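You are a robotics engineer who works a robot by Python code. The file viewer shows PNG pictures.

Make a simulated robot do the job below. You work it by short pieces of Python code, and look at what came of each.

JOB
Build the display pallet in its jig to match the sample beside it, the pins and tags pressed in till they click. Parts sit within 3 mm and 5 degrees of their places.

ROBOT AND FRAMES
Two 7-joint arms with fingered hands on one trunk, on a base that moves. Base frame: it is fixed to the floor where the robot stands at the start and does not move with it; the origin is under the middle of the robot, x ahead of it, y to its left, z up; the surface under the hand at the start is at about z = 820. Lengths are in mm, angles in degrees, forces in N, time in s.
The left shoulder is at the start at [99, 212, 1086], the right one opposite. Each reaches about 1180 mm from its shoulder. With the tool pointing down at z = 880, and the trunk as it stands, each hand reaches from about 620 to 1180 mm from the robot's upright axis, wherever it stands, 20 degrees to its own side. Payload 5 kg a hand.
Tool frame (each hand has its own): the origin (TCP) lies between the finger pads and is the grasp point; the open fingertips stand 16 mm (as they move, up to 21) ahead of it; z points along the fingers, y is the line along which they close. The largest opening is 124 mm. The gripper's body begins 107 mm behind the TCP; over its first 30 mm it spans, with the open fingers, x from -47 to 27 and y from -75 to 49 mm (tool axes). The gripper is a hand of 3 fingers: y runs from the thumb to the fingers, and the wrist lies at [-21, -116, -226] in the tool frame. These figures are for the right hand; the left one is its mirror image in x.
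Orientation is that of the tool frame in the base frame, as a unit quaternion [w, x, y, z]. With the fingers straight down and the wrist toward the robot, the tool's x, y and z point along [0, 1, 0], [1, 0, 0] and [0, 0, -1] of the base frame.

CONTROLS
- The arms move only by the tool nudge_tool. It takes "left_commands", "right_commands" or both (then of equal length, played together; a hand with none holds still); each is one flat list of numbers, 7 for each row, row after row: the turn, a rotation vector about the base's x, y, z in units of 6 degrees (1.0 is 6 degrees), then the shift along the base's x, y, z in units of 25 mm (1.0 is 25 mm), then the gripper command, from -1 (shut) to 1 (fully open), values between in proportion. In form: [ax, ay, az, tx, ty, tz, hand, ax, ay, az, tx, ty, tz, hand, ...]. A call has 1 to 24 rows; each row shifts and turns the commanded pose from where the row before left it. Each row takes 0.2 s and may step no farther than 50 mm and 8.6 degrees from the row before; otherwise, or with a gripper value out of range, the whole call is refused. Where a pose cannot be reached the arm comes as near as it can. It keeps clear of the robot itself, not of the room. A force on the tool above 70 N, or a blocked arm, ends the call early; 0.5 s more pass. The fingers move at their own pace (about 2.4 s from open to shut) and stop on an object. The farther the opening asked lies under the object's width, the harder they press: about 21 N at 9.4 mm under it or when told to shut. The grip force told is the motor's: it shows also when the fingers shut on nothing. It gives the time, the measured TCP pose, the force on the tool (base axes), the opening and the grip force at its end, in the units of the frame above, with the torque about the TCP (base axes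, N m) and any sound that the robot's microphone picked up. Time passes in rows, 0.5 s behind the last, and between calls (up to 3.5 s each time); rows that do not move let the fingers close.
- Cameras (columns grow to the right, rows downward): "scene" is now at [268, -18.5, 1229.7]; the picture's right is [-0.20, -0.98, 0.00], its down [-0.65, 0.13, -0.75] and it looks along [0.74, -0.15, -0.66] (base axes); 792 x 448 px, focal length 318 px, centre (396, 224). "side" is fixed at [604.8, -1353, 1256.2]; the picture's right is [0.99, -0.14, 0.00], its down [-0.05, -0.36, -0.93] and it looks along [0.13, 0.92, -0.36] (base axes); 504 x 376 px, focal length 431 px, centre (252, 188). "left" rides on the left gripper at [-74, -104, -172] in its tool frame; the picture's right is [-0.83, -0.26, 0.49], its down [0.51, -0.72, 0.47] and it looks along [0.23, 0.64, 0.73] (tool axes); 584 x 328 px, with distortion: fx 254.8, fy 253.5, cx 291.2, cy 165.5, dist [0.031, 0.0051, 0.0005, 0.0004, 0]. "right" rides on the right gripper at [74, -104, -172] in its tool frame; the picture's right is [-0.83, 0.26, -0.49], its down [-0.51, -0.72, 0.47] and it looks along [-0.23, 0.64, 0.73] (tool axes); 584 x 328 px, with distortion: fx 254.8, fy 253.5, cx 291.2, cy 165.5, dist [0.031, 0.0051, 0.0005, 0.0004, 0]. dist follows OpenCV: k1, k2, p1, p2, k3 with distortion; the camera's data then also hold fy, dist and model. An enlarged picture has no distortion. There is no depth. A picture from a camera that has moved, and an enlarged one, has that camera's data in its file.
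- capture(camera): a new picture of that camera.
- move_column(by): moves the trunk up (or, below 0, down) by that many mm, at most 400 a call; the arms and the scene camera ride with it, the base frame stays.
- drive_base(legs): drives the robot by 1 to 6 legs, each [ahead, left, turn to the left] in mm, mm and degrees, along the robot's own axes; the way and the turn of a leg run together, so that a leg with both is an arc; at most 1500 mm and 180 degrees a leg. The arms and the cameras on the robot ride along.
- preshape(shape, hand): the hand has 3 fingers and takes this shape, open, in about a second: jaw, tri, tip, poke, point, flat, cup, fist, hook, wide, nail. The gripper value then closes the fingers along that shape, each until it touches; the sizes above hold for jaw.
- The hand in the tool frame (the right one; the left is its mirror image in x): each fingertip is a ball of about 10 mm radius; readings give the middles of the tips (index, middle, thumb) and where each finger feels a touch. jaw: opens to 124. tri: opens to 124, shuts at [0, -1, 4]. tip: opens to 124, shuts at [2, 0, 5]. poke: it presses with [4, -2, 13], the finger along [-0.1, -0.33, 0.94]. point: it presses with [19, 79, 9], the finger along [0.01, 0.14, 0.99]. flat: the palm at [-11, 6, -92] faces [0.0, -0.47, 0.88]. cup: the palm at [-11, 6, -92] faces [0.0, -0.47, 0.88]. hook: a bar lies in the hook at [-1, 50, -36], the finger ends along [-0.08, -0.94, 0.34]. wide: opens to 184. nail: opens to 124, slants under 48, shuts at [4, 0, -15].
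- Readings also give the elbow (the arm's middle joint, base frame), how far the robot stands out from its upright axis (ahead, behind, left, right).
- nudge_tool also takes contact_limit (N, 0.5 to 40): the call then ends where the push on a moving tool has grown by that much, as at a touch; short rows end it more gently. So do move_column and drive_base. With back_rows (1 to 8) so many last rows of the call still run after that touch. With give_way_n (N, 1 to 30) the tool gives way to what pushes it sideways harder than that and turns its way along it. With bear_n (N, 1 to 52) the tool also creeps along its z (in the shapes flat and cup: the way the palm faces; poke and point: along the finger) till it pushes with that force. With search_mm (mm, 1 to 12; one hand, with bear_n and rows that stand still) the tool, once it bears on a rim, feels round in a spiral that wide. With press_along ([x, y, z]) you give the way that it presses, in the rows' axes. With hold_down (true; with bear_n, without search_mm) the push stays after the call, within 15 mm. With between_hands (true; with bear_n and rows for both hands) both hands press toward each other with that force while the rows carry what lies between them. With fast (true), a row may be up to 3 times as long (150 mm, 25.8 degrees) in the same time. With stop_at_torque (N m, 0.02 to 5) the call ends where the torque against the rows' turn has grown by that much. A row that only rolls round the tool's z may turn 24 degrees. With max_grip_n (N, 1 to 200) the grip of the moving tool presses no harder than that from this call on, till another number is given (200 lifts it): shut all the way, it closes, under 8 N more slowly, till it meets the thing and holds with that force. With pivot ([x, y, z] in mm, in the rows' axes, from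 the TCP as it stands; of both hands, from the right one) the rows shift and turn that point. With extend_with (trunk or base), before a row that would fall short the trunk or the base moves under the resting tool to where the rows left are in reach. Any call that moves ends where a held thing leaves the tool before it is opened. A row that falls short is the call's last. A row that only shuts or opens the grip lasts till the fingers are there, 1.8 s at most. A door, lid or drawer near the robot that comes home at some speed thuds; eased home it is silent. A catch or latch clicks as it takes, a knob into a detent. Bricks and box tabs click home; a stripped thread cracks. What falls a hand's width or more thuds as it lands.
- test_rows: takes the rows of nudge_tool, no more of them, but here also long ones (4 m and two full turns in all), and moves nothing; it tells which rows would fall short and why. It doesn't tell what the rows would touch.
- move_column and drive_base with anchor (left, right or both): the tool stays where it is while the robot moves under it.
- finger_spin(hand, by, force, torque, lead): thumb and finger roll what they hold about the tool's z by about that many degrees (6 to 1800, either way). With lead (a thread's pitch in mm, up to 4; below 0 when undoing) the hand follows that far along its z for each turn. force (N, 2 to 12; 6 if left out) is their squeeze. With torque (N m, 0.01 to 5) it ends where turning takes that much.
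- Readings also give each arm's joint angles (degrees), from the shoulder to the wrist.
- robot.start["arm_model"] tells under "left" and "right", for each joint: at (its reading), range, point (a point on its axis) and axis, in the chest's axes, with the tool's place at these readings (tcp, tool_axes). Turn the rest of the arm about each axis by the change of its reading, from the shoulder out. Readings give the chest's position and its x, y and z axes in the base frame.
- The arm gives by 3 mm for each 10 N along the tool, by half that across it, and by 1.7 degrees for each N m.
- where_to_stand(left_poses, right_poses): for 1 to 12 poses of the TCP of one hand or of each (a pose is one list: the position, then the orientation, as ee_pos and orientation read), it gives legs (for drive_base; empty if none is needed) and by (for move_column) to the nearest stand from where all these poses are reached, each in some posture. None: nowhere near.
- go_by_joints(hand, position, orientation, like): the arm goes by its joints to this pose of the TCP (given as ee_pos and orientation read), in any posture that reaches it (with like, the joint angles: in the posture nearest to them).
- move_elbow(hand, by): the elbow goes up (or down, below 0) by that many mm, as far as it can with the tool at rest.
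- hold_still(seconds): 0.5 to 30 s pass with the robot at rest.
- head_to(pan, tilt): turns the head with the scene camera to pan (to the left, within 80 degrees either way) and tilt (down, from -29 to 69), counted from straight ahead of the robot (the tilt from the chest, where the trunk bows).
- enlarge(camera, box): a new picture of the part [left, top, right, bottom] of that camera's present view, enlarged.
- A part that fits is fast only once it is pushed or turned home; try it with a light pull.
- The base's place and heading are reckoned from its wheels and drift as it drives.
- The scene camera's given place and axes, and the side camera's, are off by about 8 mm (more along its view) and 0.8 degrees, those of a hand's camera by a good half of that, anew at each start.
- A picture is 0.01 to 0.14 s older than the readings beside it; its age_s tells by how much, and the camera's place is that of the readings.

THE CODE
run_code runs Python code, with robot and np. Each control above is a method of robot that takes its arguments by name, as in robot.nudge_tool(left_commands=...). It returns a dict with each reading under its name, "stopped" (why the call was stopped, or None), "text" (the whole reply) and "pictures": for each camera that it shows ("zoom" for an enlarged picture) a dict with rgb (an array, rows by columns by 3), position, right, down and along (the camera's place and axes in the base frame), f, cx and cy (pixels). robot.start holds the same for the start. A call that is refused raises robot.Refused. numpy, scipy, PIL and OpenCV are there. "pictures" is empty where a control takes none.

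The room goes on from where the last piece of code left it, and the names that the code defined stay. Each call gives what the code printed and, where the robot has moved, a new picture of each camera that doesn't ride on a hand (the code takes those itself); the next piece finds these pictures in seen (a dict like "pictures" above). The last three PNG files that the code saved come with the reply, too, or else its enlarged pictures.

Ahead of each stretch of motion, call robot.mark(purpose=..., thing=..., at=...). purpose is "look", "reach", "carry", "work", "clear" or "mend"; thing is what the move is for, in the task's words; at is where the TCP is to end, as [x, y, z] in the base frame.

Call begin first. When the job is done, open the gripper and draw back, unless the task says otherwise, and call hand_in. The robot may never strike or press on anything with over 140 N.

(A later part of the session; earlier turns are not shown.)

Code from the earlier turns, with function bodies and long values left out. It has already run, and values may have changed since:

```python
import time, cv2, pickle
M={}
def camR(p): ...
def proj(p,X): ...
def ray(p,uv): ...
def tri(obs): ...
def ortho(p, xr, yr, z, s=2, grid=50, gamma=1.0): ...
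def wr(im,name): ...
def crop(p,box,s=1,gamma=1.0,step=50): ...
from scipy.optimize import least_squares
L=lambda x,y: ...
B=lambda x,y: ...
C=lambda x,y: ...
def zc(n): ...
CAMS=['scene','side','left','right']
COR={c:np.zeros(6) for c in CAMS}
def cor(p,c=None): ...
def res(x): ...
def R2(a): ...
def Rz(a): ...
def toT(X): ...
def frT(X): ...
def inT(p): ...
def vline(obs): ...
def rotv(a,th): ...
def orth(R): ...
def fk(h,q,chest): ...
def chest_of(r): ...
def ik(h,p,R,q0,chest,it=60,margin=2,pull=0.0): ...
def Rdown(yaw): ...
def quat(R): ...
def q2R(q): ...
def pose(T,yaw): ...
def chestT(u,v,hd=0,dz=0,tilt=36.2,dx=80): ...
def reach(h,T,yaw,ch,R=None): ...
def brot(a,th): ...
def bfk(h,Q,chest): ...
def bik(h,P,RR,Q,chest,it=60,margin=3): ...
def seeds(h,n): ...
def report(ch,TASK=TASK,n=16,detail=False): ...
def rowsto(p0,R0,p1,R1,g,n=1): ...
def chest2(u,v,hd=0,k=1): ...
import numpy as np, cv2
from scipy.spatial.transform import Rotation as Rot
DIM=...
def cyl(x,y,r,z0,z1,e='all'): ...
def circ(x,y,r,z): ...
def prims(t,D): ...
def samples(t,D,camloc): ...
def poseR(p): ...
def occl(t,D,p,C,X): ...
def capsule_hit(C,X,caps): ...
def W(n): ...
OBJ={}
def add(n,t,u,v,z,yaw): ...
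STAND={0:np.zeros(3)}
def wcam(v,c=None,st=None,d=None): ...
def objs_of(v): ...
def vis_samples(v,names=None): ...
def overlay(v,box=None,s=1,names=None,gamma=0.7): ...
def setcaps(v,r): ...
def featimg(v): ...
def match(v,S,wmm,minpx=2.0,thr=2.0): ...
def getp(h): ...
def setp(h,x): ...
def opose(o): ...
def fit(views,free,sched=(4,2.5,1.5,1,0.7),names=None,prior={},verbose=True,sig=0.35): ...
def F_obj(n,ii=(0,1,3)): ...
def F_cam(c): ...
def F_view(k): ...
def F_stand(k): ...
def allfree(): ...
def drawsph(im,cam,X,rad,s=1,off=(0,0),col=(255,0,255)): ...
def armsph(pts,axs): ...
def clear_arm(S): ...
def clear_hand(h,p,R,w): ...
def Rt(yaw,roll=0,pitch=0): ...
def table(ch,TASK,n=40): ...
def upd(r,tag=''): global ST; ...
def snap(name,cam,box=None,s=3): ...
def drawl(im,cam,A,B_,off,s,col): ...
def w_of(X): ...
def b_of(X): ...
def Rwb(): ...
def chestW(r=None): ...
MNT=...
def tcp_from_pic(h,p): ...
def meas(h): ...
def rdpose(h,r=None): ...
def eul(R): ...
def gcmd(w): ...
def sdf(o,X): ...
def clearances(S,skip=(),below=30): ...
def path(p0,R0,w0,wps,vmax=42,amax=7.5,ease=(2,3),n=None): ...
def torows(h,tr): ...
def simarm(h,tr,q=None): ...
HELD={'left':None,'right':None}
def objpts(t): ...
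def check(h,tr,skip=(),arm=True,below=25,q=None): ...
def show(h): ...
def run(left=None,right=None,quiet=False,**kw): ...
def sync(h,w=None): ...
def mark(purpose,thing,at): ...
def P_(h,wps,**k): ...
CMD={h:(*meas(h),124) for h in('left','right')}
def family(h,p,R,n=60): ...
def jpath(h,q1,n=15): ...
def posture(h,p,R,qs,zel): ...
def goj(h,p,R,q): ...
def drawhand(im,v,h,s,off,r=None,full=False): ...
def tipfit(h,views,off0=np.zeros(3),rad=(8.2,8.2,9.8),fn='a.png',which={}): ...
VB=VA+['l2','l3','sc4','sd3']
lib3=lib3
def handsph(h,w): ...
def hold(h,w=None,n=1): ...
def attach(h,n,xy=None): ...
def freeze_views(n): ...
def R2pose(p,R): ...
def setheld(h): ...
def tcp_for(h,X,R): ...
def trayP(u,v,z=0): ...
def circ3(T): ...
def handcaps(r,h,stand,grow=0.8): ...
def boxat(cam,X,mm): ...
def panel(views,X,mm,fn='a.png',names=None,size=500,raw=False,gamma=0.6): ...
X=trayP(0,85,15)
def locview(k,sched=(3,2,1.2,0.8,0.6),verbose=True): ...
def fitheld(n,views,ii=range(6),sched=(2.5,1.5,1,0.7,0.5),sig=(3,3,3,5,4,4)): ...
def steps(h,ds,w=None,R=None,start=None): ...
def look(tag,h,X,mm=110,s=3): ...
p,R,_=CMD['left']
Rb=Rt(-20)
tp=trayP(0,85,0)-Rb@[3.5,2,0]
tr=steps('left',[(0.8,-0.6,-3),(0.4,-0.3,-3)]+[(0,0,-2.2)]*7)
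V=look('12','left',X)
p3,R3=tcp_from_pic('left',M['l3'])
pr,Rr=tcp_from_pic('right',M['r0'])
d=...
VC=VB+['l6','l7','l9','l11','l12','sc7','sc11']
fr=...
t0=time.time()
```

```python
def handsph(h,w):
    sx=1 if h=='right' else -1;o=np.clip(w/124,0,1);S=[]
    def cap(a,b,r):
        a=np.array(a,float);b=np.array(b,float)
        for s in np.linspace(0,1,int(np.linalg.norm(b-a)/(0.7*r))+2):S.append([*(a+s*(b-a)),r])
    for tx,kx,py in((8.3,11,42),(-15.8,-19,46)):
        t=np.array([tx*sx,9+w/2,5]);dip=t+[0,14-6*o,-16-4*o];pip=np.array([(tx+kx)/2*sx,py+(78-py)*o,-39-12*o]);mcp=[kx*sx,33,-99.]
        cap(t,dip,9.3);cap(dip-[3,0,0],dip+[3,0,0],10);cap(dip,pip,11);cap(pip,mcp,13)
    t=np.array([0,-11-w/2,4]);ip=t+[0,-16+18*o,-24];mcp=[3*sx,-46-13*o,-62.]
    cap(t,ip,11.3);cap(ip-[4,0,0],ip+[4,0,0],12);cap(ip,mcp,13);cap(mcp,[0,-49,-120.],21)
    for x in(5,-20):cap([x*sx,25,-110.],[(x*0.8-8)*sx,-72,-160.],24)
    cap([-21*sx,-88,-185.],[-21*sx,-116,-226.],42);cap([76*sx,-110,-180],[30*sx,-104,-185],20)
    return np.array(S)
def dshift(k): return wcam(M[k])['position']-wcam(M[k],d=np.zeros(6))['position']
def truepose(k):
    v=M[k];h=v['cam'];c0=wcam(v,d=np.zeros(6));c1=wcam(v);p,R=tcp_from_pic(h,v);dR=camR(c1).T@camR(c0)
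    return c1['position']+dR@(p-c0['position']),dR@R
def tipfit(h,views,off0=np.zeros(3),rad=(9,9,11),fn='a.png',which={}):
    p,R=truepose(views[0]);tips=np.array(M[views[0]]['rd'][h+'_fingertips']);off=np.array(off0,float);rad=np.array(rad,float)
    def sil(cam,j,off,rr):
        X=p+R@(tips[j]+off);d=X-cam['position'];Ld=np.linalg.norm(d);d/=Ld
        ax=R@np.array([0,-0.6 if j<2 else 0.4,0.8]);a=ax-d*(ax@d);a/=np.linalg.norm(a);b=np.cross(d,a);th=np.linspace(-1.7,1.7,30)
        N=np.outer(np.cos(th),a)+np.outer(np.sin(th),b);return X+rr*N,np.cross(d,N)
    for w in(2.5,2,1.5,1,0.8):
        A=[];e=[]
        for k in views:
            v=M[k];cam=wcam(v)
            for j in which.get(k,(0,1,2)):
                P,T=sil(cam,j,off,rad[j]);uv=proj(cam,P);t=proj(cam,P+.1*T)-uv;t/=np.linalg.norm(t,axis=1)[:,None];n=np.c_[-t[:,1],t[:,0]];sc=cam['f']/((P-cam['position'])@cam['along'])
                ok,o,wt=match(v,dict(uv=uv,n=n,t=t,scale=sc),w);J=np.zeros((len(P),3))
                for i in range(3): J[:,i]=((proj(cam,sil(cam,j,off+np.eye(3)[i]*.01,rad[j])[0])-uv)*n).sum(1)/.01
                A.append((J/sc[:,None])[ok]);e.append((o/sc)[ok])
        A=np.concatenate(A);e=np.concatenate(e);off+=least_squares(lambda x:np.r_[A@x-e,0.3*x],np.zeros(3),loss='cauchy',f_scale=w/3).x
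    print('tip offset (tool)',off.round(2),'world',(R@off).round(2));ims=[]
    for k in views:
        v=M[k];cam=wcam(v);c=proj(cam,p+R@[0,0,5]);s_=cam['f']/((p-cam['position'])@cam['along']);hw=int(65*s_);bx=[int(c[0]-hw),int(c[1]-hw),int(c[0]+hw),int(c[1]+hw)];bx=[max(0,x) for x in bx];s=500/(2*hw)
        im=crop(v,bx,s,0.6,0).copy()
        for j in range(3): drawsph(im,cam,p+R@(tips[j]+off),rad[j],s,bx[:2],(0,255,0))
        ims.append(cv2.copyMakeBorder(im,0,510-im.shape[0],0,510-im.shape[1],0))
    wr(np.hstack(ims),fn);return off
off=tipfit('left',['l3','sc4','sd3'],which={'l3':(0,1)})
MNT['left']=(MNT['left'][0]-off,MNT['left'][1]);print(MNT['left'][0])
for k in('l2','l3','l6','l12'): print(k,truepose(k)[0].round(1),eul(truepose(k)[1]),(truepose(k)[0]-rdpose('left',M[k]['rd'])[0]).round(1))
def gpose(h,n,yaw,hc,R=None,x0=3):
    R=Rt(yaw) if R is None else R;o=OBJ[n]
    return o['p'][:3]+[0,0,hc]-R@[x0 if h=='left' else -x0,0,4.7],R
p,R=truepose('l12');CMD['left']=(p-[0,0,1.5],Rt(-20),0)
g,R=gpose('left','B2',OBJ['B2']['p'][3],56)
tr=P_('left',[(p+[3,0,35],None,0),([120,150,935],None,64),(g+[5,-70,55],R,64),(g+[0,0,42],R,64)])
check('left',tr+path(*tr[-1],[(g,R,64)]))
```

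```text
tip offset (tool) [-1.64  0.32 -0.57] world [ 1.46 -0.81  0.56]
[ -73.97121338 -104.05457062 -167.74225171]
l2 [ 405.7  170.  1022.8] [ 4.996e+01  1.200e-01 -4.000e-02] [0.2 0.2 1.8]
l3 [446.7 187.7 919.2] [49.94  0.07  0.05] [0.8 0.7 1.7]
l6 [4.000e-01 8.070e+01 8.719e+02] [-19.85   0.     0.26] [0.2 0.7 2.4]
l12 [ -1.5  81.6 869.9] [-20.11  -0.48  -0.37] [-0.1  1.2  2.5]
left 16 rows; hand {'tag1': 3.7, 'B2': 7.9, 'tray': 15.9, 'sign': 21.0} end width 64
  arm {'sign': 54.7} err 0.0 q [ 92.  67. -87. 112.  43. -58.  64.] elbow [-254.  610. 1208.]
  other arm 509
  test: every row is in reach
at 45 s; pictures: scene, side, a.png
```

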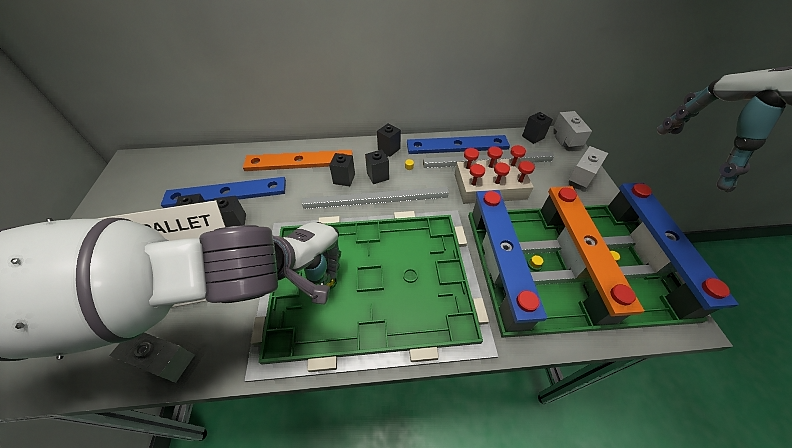

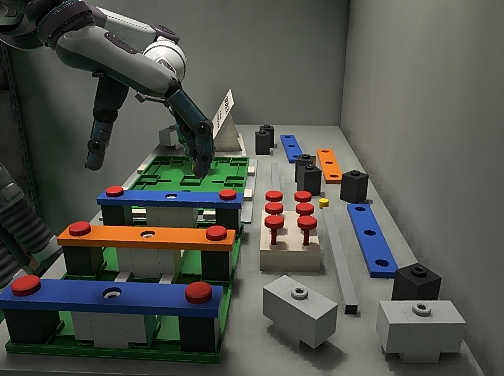

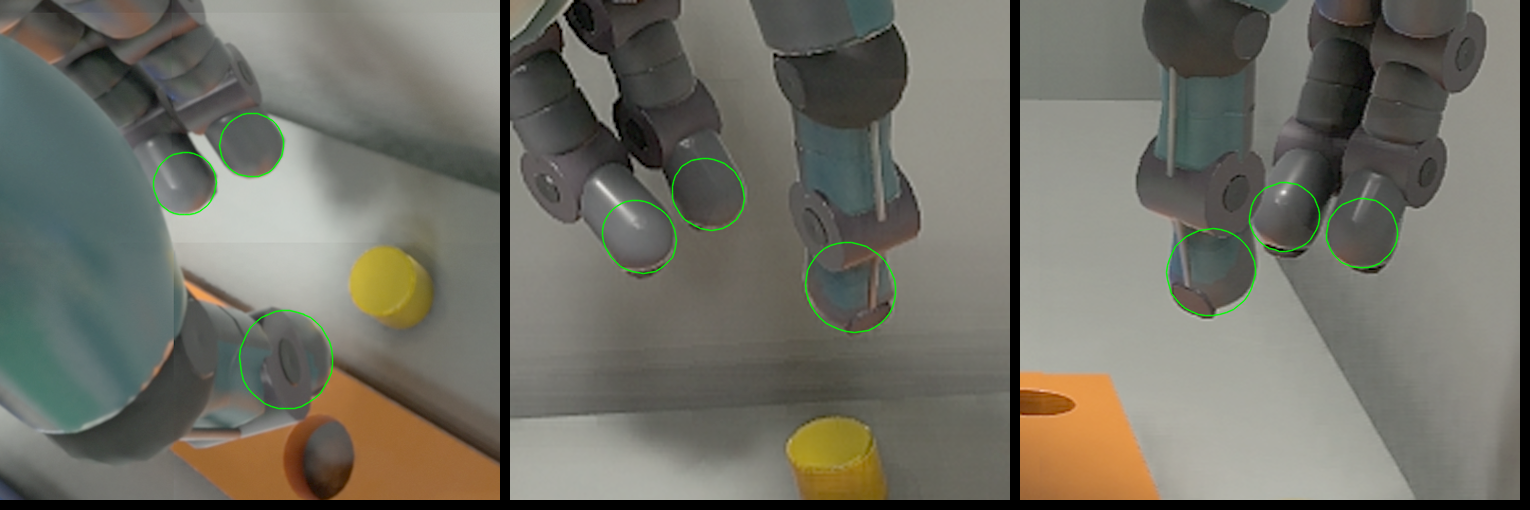

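```python
mark('reach','corner block',g)
run(left=tr)
snap('l13','left',None,3);locview('l13');print(truepose('l13')[0].round(2),eul(truepose('l13')[1]),'cmd',CMD['left'][0].round(2))
snap('sc13','scene',boxat('scene',X,110),6);snap('sd13','side',boxat('side',X,110),6);locview('sc13')
fitheld('tag1',['sc13','sd13'],(0,1,2,4,5));print(trayP(0,85,0))
panel(['sc13','sd13'],trayP(0,85,10),28);wr(overlay(M['l13'],None,0.85),'b.png')
```

```text
+ {"left joints allow a turn about the tool's z of": [210.0, -120.0]}
left t=48.9 at [187.88 316.24 923.97] [ 5.71 -0.08  0.04] cam-cmd [-0.82  0.21 -1.61] [-0.08  0.04  0.28] rd-cmd [ 0.5 -0.4 -3.8]
   F [ 0.6 -0.3 -0.5] T [0.03 0.01 0.03] w 60.4 gf 0.1 tips [[-7.9, 40.3, 4.8], [14.7, 41.8, 4.4], [0.2, -42.4, 3.2]] q [94.8, 68.3, -85.4, 113.6, 46.1, -60.6, 62.7] elbow [-260.  615. 1222.] chest z 1292.5
l13 [ 0.02  0.02  0.01 -0.34 -1.06 -0.29] world shift [ 0.69 -0.25  0.88] {'tray': (98, 0.16), 'B2': (93, 0.17), 'B3': (90, 0.15), 'blue1': (120, 0.13), 'orange': (218, 0.17), 'rail1': (46, 0.1)}
[188.63 315.91 924.85] [ 5.68 -0.09  0.04] cmd [188.7  316.04 925.58]
sc13 [-0.01 -0.01  0.03  0.22 -0.06  0.38] world shift [ 0.26 -0.24 -0.26] {'tray': (727, 0.08), 'tag1': (54, 0.15)}
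obj tag1 1.16(0.41) 83.75(0.27) 835.29(0.44) 0.18(1.04) -0.53(1.42)
{'sc13': (53, 54, 0.13), 'sd13': (9, 10, 0.17)}
[  1.08695114  83.66439194 834.5561607 ]
at 49 s; pictures: scene, side, a.png, b.png
```

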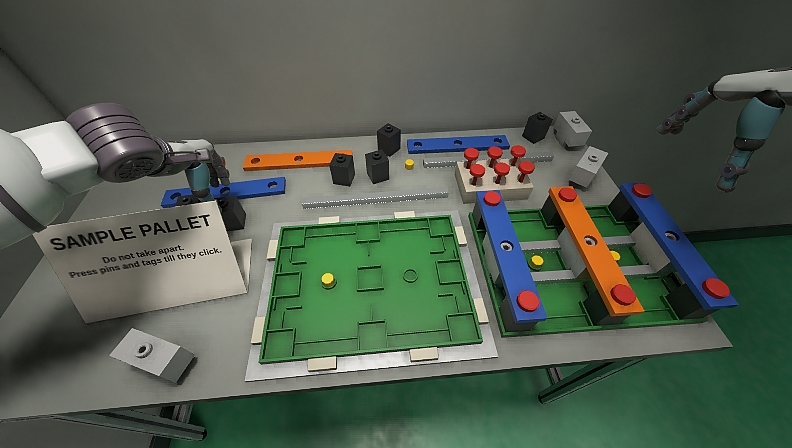

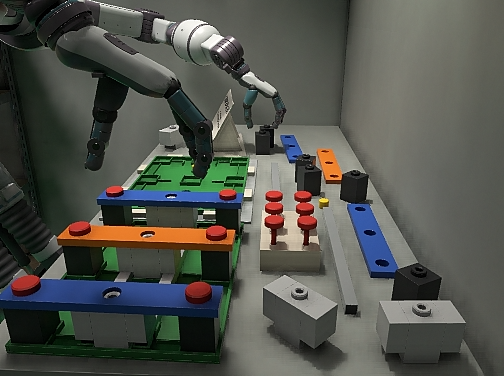

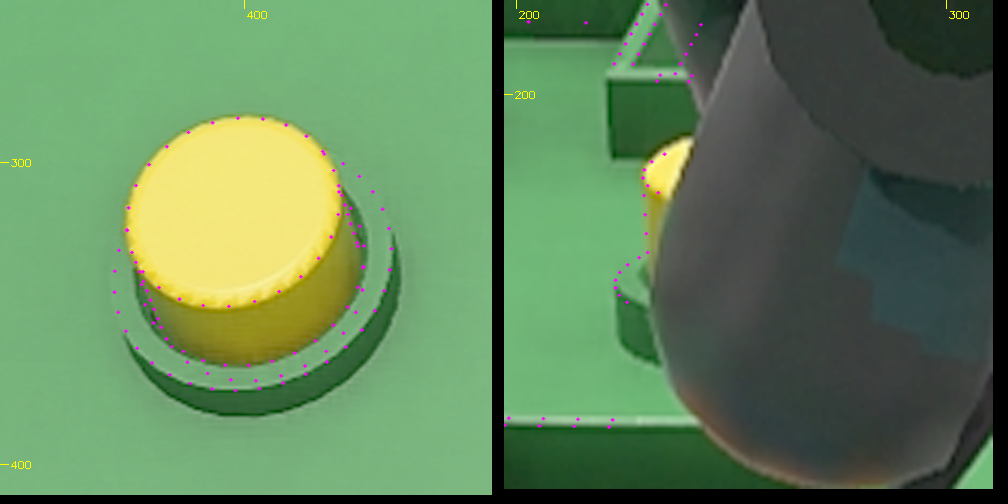

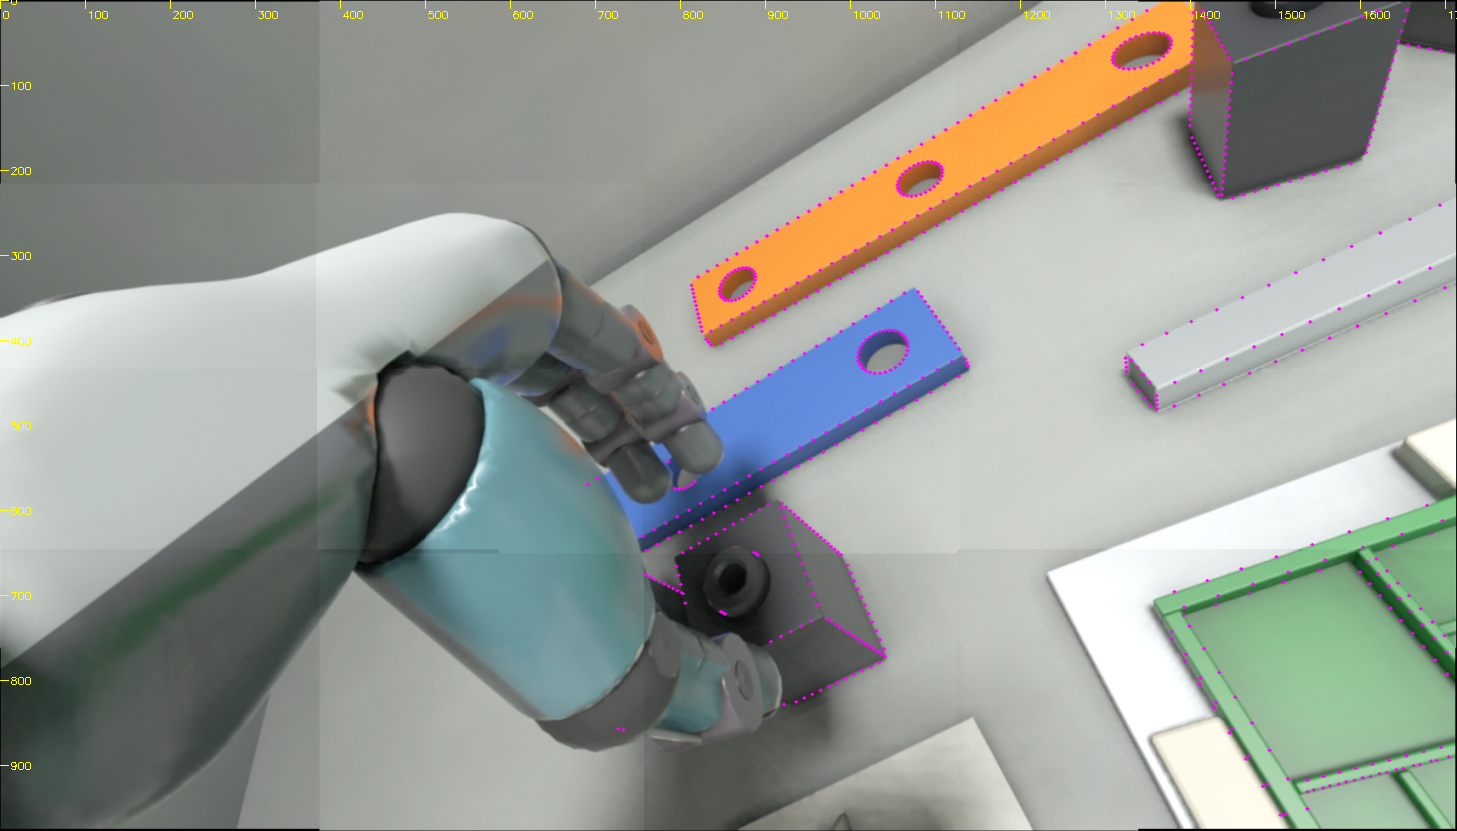

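```python
def resync(k):
    h=M[k]['cam'];p,R=truepose(k);print('true-cmd',(p-CMD[h][0]).round(2),Rot.from_matrix(R@CMD[h][1].T).as_rotvec(degrees=True).round(2));CMD[h]=(p,R,CMD[h][2])
resync('l13')
def attach(h,n):
    p,R,_=CMD[h];o=OBJ[n];freeze_views(n);o['on']=False;o['held']=True
    HELD[h]=dict(n=n,p=R.T@(o['p'][:3]-p),R=R.T@poseR(o['p']));print('held',n,HELD[h]['p'].round(2))
def setheld(h):
    H=HELD[h];p,R,_=CMD[h];OBJ[H['n']]['p']=R2pose(p+R@H['p'],R@H['R'])
def grasp(h,n,g,R,w=None,wc=0,**kw):
    tr=P_(h,[(g,R,w)],vmax=22,ease=(1,2));tr+=[(g,R,wc)]
    r=run(**{h:tr},**kw);attach(h,n);return r
grasp('left','B2',g,R)
def place_pose(h,X,yaw):
    H=HELD[h];R=Rz(yaw)@H['R'].T;return np.array(X,float)-R@H['p'],R
TY=OBJ['tray']['p'][3]
pp,Rp=place_pose('left',trayP(120,170,10+12),TY)
tr=P_('left',[(g+[2,-2,28],None,0),(g+[-8,-70,55],None,0),(pp+[5,15,22],Rp,0),(pp,Rp,0)],vmax=35)
check('left',tr)
```

```text
true-cmd [-0.06 -0.13 -0.73] [-0.1   0.03  0.25]
  + {'left_touch': [[-8.6, 23.5, 5.4], [15.9, 24.4, 5.7], [0.2, -23.9, 4.4]], "left joints allow a turn about the tool's z of": [210.0, -120.0]}
left t=51.4 at [187.26 313.08 884.06] [ 5.2  -0.08 -0.01] cam-cmd [-1.44 -2.96  0.48] [-0.08 -0.01 -0.23] rd-cmd [ 0.  -1.3 -1.9]
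   F [-0.6  0.4 -0.3] T [0.01 0.   0.  ] w 41.6 gf 21.5 tips [[-8.9, 30.2, 4.8], [16.2, 31.5, 5.3], [0.9, -32.5, 3.0]] q [91.3, 67.3, -85.9, 112.0, 42.5, -57.7, 64.1] elbow [-255.  611. 1205.] chest z 1292.5
held B2 [ 3.  -0.  60.7]
left 9 rows; hand {'sign': 19.4} end width 41
  held {'table': 2.8, 'tray': 11.7}
  arm {} err 0.1 q [ 93.  59. -86. 126.  38. -72.  74.] elbow [-200.  577. 1192.]
  other arm 619
  test: every row is in reach
at 51 s; pictures: scene, side
```

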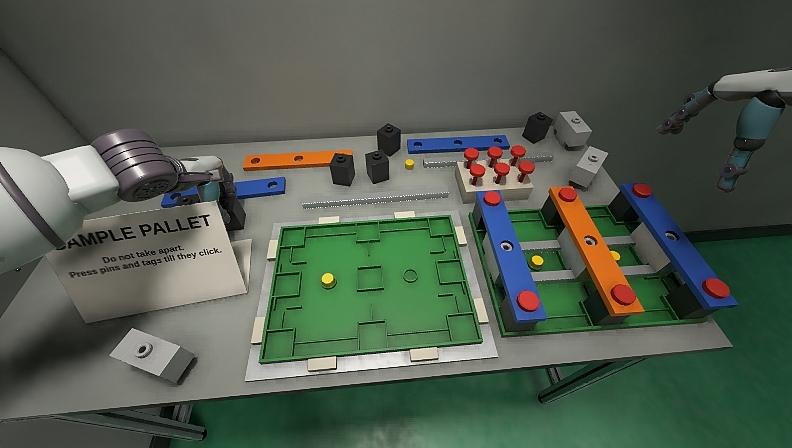

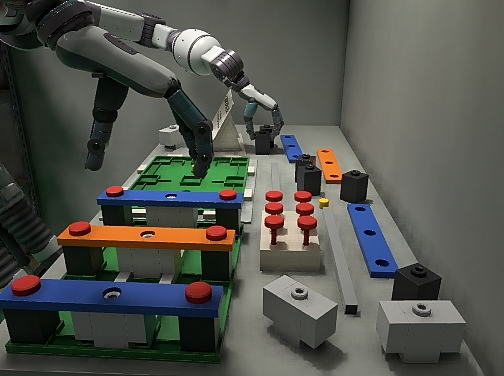

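```python
mark('carry','corner block',pp-[0,0,22])
run(left=tr);setheld('left')
NV=[20]
def hover_look(h,mm=130,ii=range(6),pm=60,sched=(3,2,1.2,0.8,0.5),X=None):
    NV[0]+=1;n=HELD[h]['n'];X=OBJ[n]['p'][:3]+[0,0,25] if X is None else X
    V=look(str(NV[0]),h,X,mm);locview(V[0]);locview(V[1],verbose=False);resync(V[0]);setheld(h)
    fitheld(n,V,ii,sched)
    p,R,_=CMD[h];o=OBJ[n];HELD[h].update(p=R.T@(o['p'][:3]-p),R=R.T@poseR(o['p']))
    for k in V: M[k].setdefault('objs',{})[n]=dict(t=o['t'],p=o['p'].copy(),skip=True)
    print('in hand',HELD[h]['p'].round(2));panel(V,np.mean(np.atleast_2d(X),0),pm);return V
V=hover_look('left');print('target',trayP(120,170).round(2),TY)
```

```text
+ {'left_touch': [[-8.4, 22.7, 5.3], [15.7, 24.2, 5.5], [-0.5, -23.9, 4.2]], "left joints allow a turn about the tool's z of": [230.0, -100.0]}
left t=53.4 at [120.2  165.74 917.55] [-0.03  0.11  0.09] cam-cmd [-0.63 -0.29  0.29] [ 0.11  0.09 -0.21] rd-cmd [-0.5 -1.5 -2.5]
   F [-0.2 -0.7 -2. ] T [-0.05 -0.02 -0.02] w 41.7 gf 21.5 tips [[-8.9, 30.2, 4.8], [16.2, 31.5, 5.3], [-0.4, -32.4, 4.1]] q [93.1, 59.3, -86.9, 125.7, 37.9, -72.1, 74.4] elbow [-201.  576. 1191.] chest z 1291.8
l21 [-0.05 -0.01  0.05  0.34 -0.12  0.4 ] world shift [ 0.26 -0.25 -0.4 ] {'tray': (315, 0.13), 'B3': (121, 0.14), 'B4': (95, 0.14), 'orange': (83, 0.22), 'rail1': (100, 0.18)}
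true-cmd [-0.52 -0.39 -0.13] [ 0.17  0.14 -0.21]
obj B2 120.42(0.17) 170.37(0.13) 857.24(0.17) -0.13(0.19) 0.76(0.17) 0.35(0.21)
{'l21': (73, 80, 0.14), 'sc21': (91, 95, 0.14), 'sd21': (109, 111, 0.23)}
in hand [ 4.55  0.24 59.9 ]
target [120.83 169.03 834.56] 0.17608843062319543
at 53 s; pictures: scene, side, a.png
```

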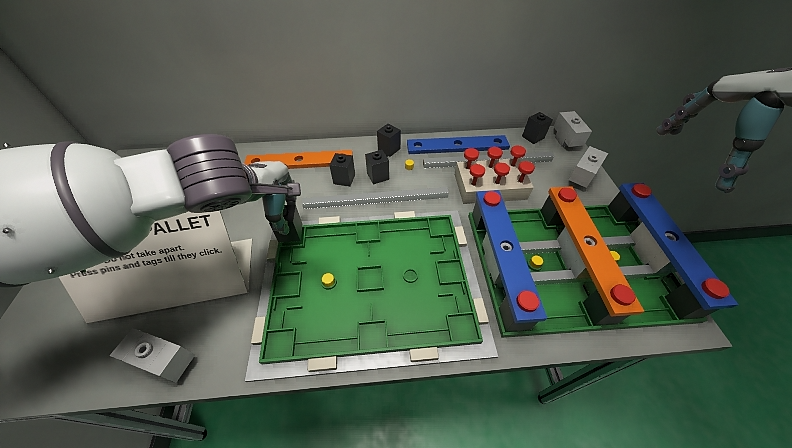

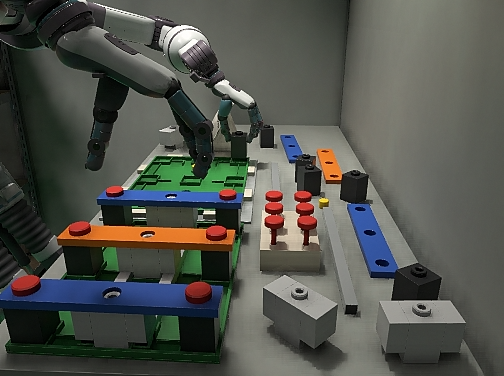

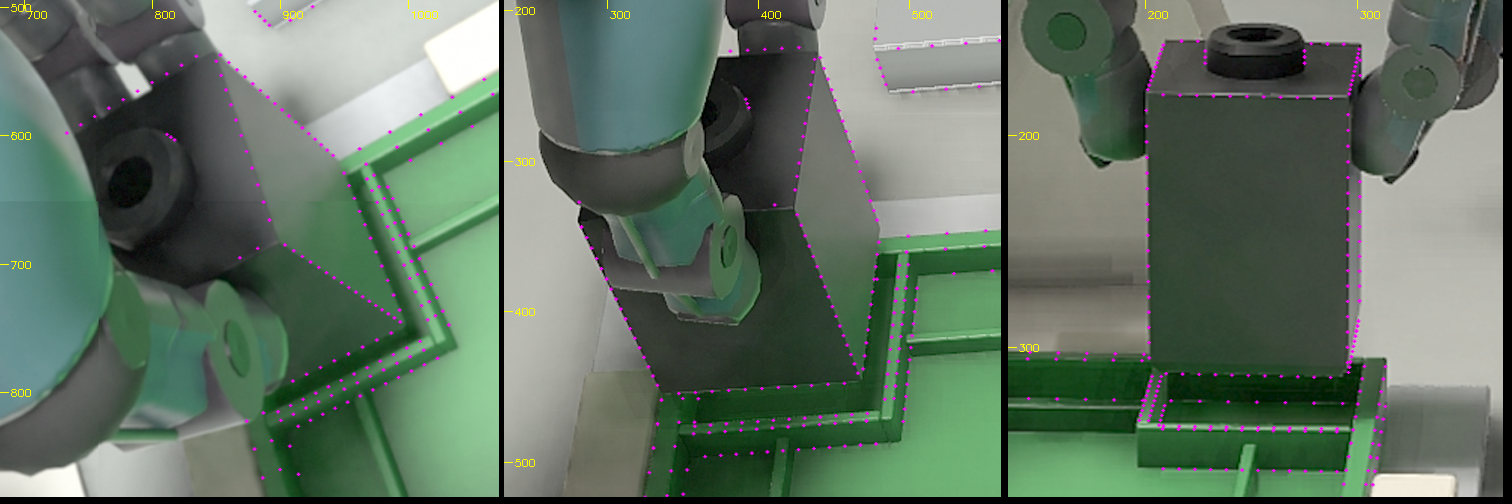

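```python
def insert(h,X,yaw,rim=10,over=1.0,cl=6,step=3.0,**kw):
    pp,Rp=place_pose(h,X,yaw);p0,R0,w=CMD[h]
    tr=path(p0,R0,w,[(pp+[0,0,rim+3],Rp,w)],n=max(2,int(np.ceil((p0[2]-pp[2]-rim-3)/5))),ease=(0,0))
    n=int(np.ceil((rim+3+over)/step));tr+=[(pp+[0,0,rim+3-(rim+3+over)*(i+1)/n],Rp,w) for i in range(n)]
    r=run(**{h:tr},contact_limit=cl,**kw)
    print('height over seat by camera pose %.1f, by reading %.1f'%(meas(h)[0][2]-pp[2],rdpose(h)[0][2]+2.1-pp[2]));return r
r=insert('left',trayP(120,170),TY)
```

```text
+ {'left_touch': [[-9.1, 23.3, 4.7], [15.4, 24.0, 5.1], [0.4, -25.6, 3.3]], "left joints allow a turn about the tool's z of": [230.0, -100.0]}
left t=55.1 at [119.74 164.8  895.68] [ 0.48 -0.69 -0.22] cam-cmd [-0.64 -0.3   2.18] [-0.1  -0.01  0.21] rd-cmd [-0.5  0.3 -0.4]
   F [0.  1.  3.9] T [-0.02  0.02  0.03] w 41.7 gf 21.2 tips [[-8.9, 30.2, 4.8], [16.2, 31.5, 5.3], [-0.2, -32.2, 3.7]] q [90.7, 59.2, -87.2, 124.9, 35.1, -70.3, 75.9] elbow [-202.  578. 1182.] chest z 1292.9
height over seat by camera pose 1.2, by reading 0.7
at 55 s; pictures: scene, side
```

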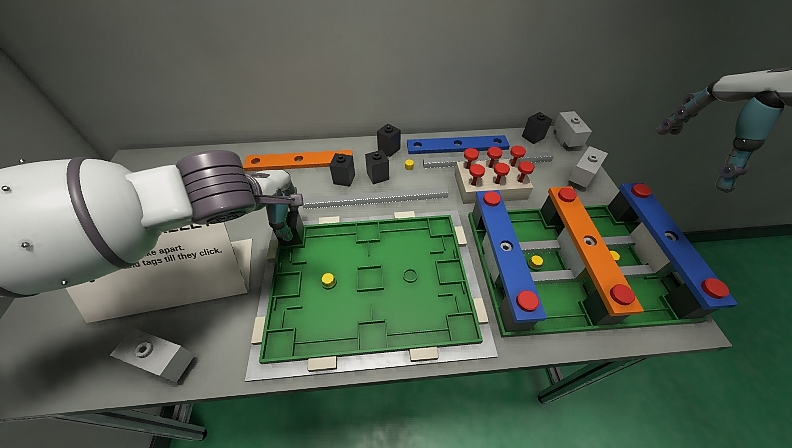

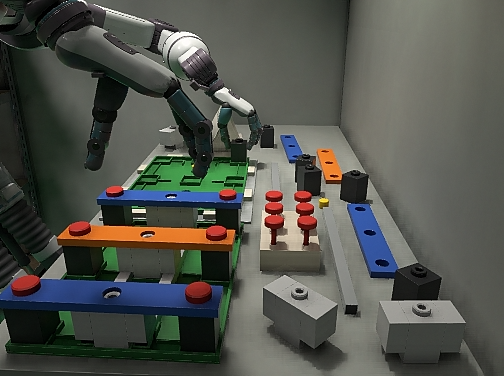

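```python
def detach(h,X,yaw):
    n=HELD[h]['n'];HELD[h]=None;OBJ[n]['held']=False;OBJ[n]['p']=np.r_[X,yaw,0,0];return n
def newobj_guard():
    pass
detach('left',trayP(120,170),TY)
p=CMD['left'][0];g,R=gpose('left','B1',OBJ['B1']['p'][3],56)
t0_=hold('left',64)
tr=t0_+path(*t0_[-1],[(p+[0,0,35],None,64),([190,260,942],None,64),(g+[2,-25,50],R,64),(g+[0,0,40],R,64)],vmax=38)
check('left',tr+path(*tr[-1],[(g,R,64)]))
```

```text
left 16 rows; hand {'B2': -2.0, 'B1': 7.9, 'sign': 24.2} end width 64
  arm {'sign': 48.8} err 0.1 q [ 92.  71. -86. 106.  48. -52.  56.] elbow [-285.  625. 1220.]
  other arm 613
  test: every row is in reach
at 55 s; pictures: scene, side
```

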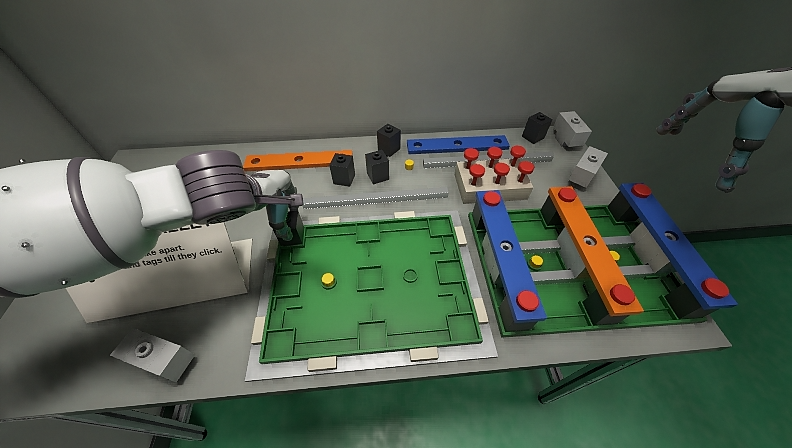

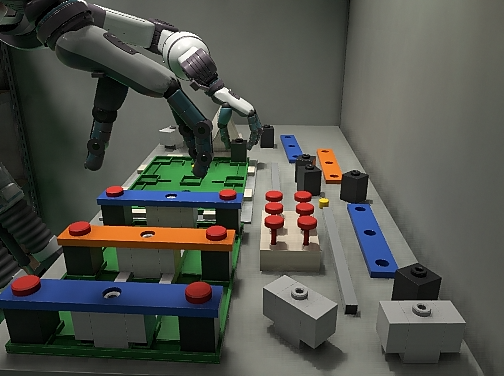

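```python
lib3=lib3.replace("    for p,R,wc in tr:\n        for k in(0.33","    for p,R,wc in tr:\n        if HELD[h] is None and np.allclose(p,p0) and np.allclose(R,R0): w=wc\n        for k in(0.33")
src=lib3[lib3.index('def check('):lib3.index('def show(')];exec(src)
def release(h,w,thing,**kw):
    mark('clear',thing,CMD[h][0]);return run(**{h:hold(h,w)},quiet=True,**kw)
def reach_path(h,via,g,R,w,up=42,vmax=42):
    tr=P_(h,list(via)+[(g+[0,0,up],R,w)],vmax=vmax,ease=(2,1.6))
    n=max(3,int(np.ceil(up/14)));f=np.cumsum(np.arange(n,0,-1)+0.6);f/=f[-1]
    return tr+[(g+[0,0,up*(1-k)],R,w) for k in f]
def pick(h,n,tr,thing,wc=0,**kw):
    mark('reach',thing,tr[-1][0]);r=run(**{h:tr+[(tr[-1][0],tr[-1][1],wc)]},**kw)
    if not r['stopped']: attach(h,n)
    return r
release('left',64,'corner block')
tr=reach_path('left',[(p+[0,0,35],None,64),([190,260,942],None,64),(g+[2,-25,52],R,64)],g,R,64,up=38)
check('left',tr)
pick('left','B1',tr,'corner block')
pp,Rp=place_pose('left',trayP(-120,170,22),TY-90)
tr=P_('left',[(g+[2,-2,30],None,0),([195,290,955],R,0),([140,190,1000],None,0),([0,165,985],None,0),(pp+[12,0,28],Rp,0),(pp,Rp,0)])
check('left',tr)
```

```text
+ {'left_mean force': [0.03, 0.08, 0.64], 'right_mean force': [-0.1, 0.03, -0.09], "left joints allow a turn about the tool's z of": [230.0, -100.0]}
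left 12 rows; hand {'B2': 7.3, 'B1': 7.9, 'sign': 23.3} end width 64
  arm {'sign': 48.8} err 0.1 q [ 92.  72. -86. 106.  48. -52.  56.] elbow [-285.  625. 1220.]
  other arm 614
  test: every row is in reach
  + {'left_touch': [[-8.5, 22.5, 4.8], [16.1, 22.9, 5.1], [0.4, -25.7, 4.0]], "left joints allow a turn about the tool's z of": [200.0, -130.0]}
left t=61.3 at [200.84 397.56 882.59] [ 6.88  0.05 -0.14] cam-cmd [-1.22 -1.57 -0.99] [ 0.07 -0.14 -0.02] rd-cmd [-0.4 -1.1 -3.3]
   F [ 0.  -0.1 -0.5] T [ 0.03  0.03 -0.02] w 43.4 gf 21.2 tips [[-8.0, 30.1, 4.6], [15.6, 30.7, 5.3], [-0.3, -33.4, 3.1]] q [89.2, 71.3, -83.8, 105.8, 46.9, -51.8, 56.6] elbow [-285.  624. 1217.] chest z 1293.8
held B1 [ 3.   0.  60.7]
left 21 rows; hand {} end width 43
  held {'table': 3.4, 'tray': 11.7, 'B2': 24.9}
  arm {'sign': 59.1} err 0.1 q [ 90.  79. -89. 138.  94. -48. -40.] elbow [-342.  644. 1237.]
  other arm 614
  test: every row is in reach
at 61 s; pictures: scene, side
```

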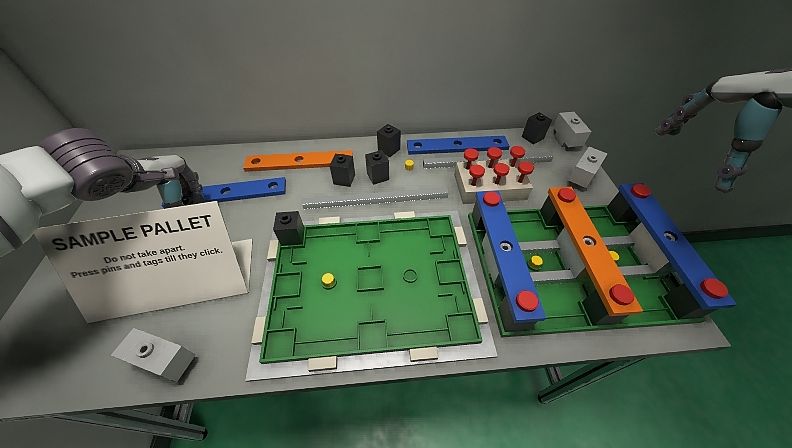

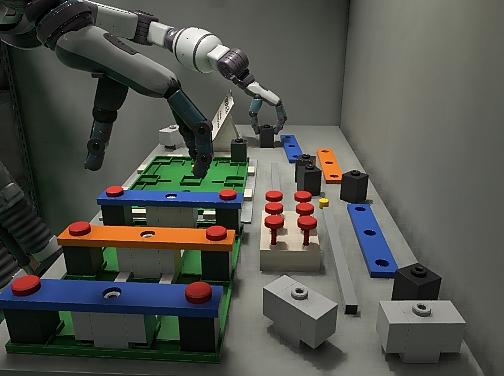

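```python
mark('carry','corner block',pp-[0,0,22])
run(left=tr);setheld('left')
V=hover_look('left');print('target',trayP(-120,170).round(2),TY-90)
```

```text
+ {'left_touch': [[-9.4, 22.4, 4.5], [14.6, 23.1, 5.1], [-1.3, -25.4, 2.9]], "left joints allow a turn about the tool's z of": [180.0, -20.0]}
left t=66.0 at [-121.13  167.29  917.08] [-8.971e+01 -3.000e-02 -2.500e-01] cam-cmd [ 1.04 -1.   -0.17] [-0.25  0.03  0.12] rd-cmd [-0.3 -2.1 -2.1]
   F [ 0.7 -0.5 -0.7] T [-0.04  0.01  0.02] w 42.5 gf 20.8 tips [[-8.0, 30.1, 4.6], [14.5, 30.1, 5.2], [-0.8, -33.1, 3.1]] q [90.2, 78.7, -89.1, 138.0, 94.0, -47.9, -39.4] elbow [-338.  644. 1236.] chest z 1292.1
l22 [ 0.02  0.25 -0.05 -0.72  0.02 -1.78] world shift [0.19 0.98 1.64] {'tray': (463, 0.29), 'B2': (40, 0.11), 'B3': (32, 0.27), 'G2': (79, 0.6), 'sP1': (108, 0.39), 'spN1': (28, 0.49), 'sP2': (119, 0.56), 'spF2': (28, 0.22), 'sP3': (97, 0.58), 'spF3': (28, 0.43)}
true-cmd [0.43 0.16 0.99] [-0.15  0.24  0.03]
obj B1 -119.75(0.12) 168.76(0.18) 858.71(0.17) -89.59(0.18) -0.91(0.15) 0.00(0.23)
{'l22': (81, 81, 0.21), 'sc22': (73, 74, 0.14), 'sd22': (88, 89, 0.12)}
in hand [ 2.25 -0.47 59.53]
target [-119.17  168.3   834.56] -89.8239115693768
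at 66 s; pictures: scene, side, a.png
```

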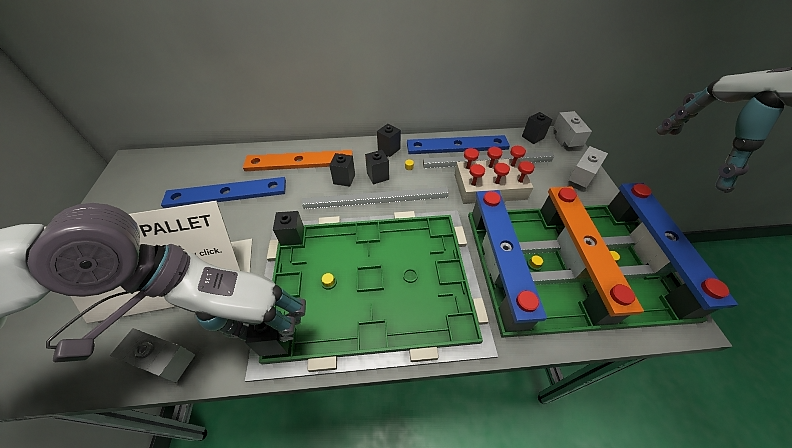

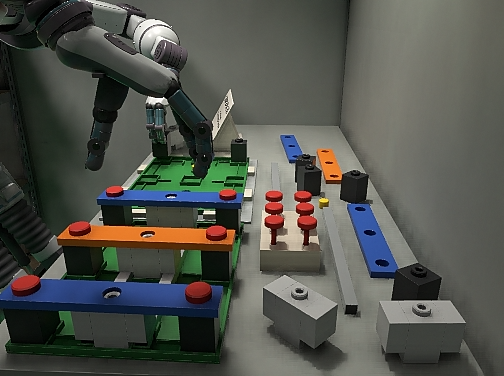

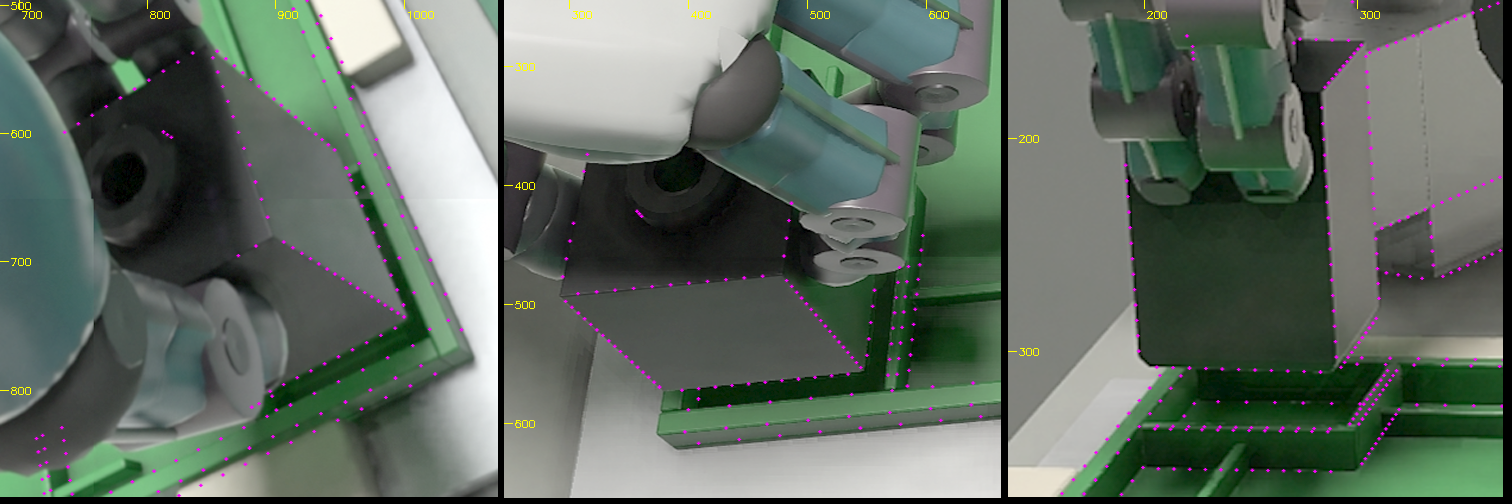

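```python
r=insert('left',trayP(-120,170),TY-90,over=0.5)
```

```text
+ {'left_touch': [[-8.7, 22.4, 5.1], [15.2, 22.6, 5.3], [-1.0, -24.9, 2.5]], "left joints allow a turn about the tool's z of": [190.0, -20.0]}
left t=68.0 at [-121.84  167.02  894.37] [-89.72   0.74  -0.3 ] cam-cmd [ 0.27 -0.96  0.81] [-0.15 -0.07  0.31] rd-cmd [-0.8 -2.4 -1.8]
   F [0.4 0.1 3.3] T [ 0.03 -0.03  0.  ] w 42.4 gf 21.1 tips [[-8.0, 30.1, 4.6], [14.5, 30.1, 5.2], [-0.8, -33.1, 3.1]] q [87.8, 78.2, -90.2, 137.2, 90.8, -45.4, -40.0] elbow [-337.  644. 1230.] chest z 1292.2
height over seat by camera pose 0.3, by reading -0.2
at 68 s; pictures: scene, side
```

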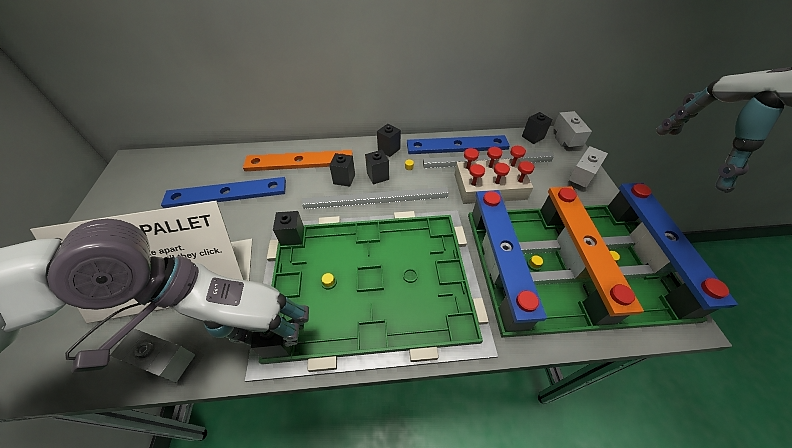

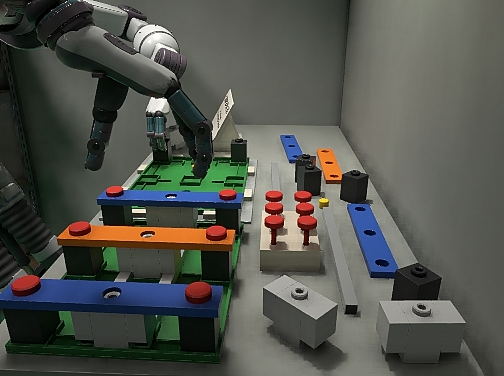

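```python
detach('left',trayP(-120,170),TY-90)
release('left',64,'corner block')
p=CMD['left'][0];gG1,RG1=gpose('left','G1',OBJ['G1']['p'][3]-90,56)
tr=P_('left',[(p+[0,0,35],CMD['left'][1],64),(gG1+[2,-60,62],None,64),(gG1+[0,0,48],RG1,64)])
check('left',tr+path(*tr[-1],[(gG1,RG1,64)]))
def scan(h,n,hc,w,yaws,x0=3,y0=0):
    for y in yaws:
        g,R=gpose(h,n,y,hc,x0=x0);g=g-R@[0,y0,0];s=handsph(h,w);S=np.concatenate([np.c_[s[:,:3]@R.T+g+[0,0,dz],s[:,3]] for dz in(0,10,20,30,45,60)]);print(y,clearances(S,(),18))
scan('right','tag2',14,40,[-40,-20,0,20,40,60,80],4,1.4)
```

```text
+ {'left_mean force': [0.01, 0.02, 0.26], 'right_mean force': [0.16, -0.17, -0.01], "left joints allow a turn about the tool's z of": [190.0, -20.0]}
left 17 rows; hand {'B1': 7.6, 'G1': 7.9} end width 64
  arm {} err 0.5 q [  92.  106. -103.  140.   47.  -30.   30.] elbow [-553.  652. 1312.]
  other arm 634
  test: every row is in reach
-40 {'rail2': 3.1, 'table': 3.4, 'B4': 5.2, 'tag2': 8.9, 'blue2': 13.8}
-20 {'table': 3.4, 'tag2': 8.9, 'blue2': 12.2, 'rail2': 13.1, 'B4': 16.2}
0 {'table': 3.4, 'tag2': 8.9, 'B5': 9.3, 'blue2': 13.2}
20 {'B5': 2.7, 'table': 3.4, 'tag2': 8.9, 'blue2': 12.8}
40 {'B5': 2.3, 'table': 3.4, 'tag2': 8.9}
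60 {'B5': -0.7, 'table': 3.4, 'rail2': 7.2, 'tag2': 8.9, 'B4': 14.1}
80 {'rail2': -3.4, 'table': 3.4, 'B4': 5.6, 'tag2': 8.9, 'B5': 10.7}
at 70 s; pictures: scene, side
```

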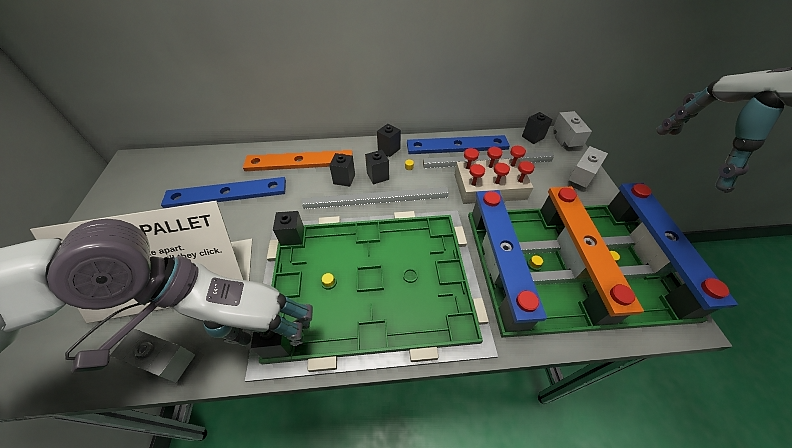

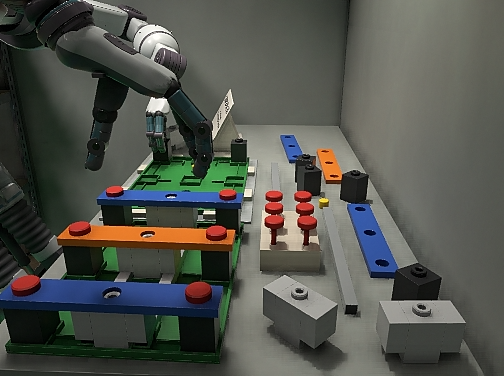

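```python
snap('sdS','side',[0,0,130,330],3);v=M['sdS'];im=crop(v,[0,0,v['rgb'].shape[1],v['rgb'].shape[0]],1.2,0.5,100).copy();cam=wcam(v)
for vv,col in((810,(255,0,0)),):
    drawl(im,cam,[500,vv,0],[-2000,vv,0],(0,0),1.2,col)
drawsph(im,cam,np.array([-553,652,1312.]),70,1.2);wr(im,'a.png')
print(cam['position'])
for uv in[(45,300),(100,560),(130,700)]:
    d=ray(cam,uv);print([(cam['position']+d*(vv-cam['position'][1])/d[1]).round(0).tolist() for vv in(300,500,800,1200)])
```

```text
[  220.33834659 -1100.31785233  1263.58681075]
[[-637.0, 300.0, 999.0], [-759.0, 500.0, 961.0], [-943.0, 800.0, 905.0], [-1188.0, 1200.0, 829.0]]
[[-634.0, 300.0, 688.0], [-756.0, 500.0, 606.0], [-939.0, 800.0, 483.0], [-1183.0, 1200.0, 319.0]]
[[-632.0, 300.0, 499.0], [-753.0, 500.0, 390.0], [-936.0, 800.0, 226.0], [-1179.0, 1200.0, 8.0]]
at 70 s; pictures: a.png
```

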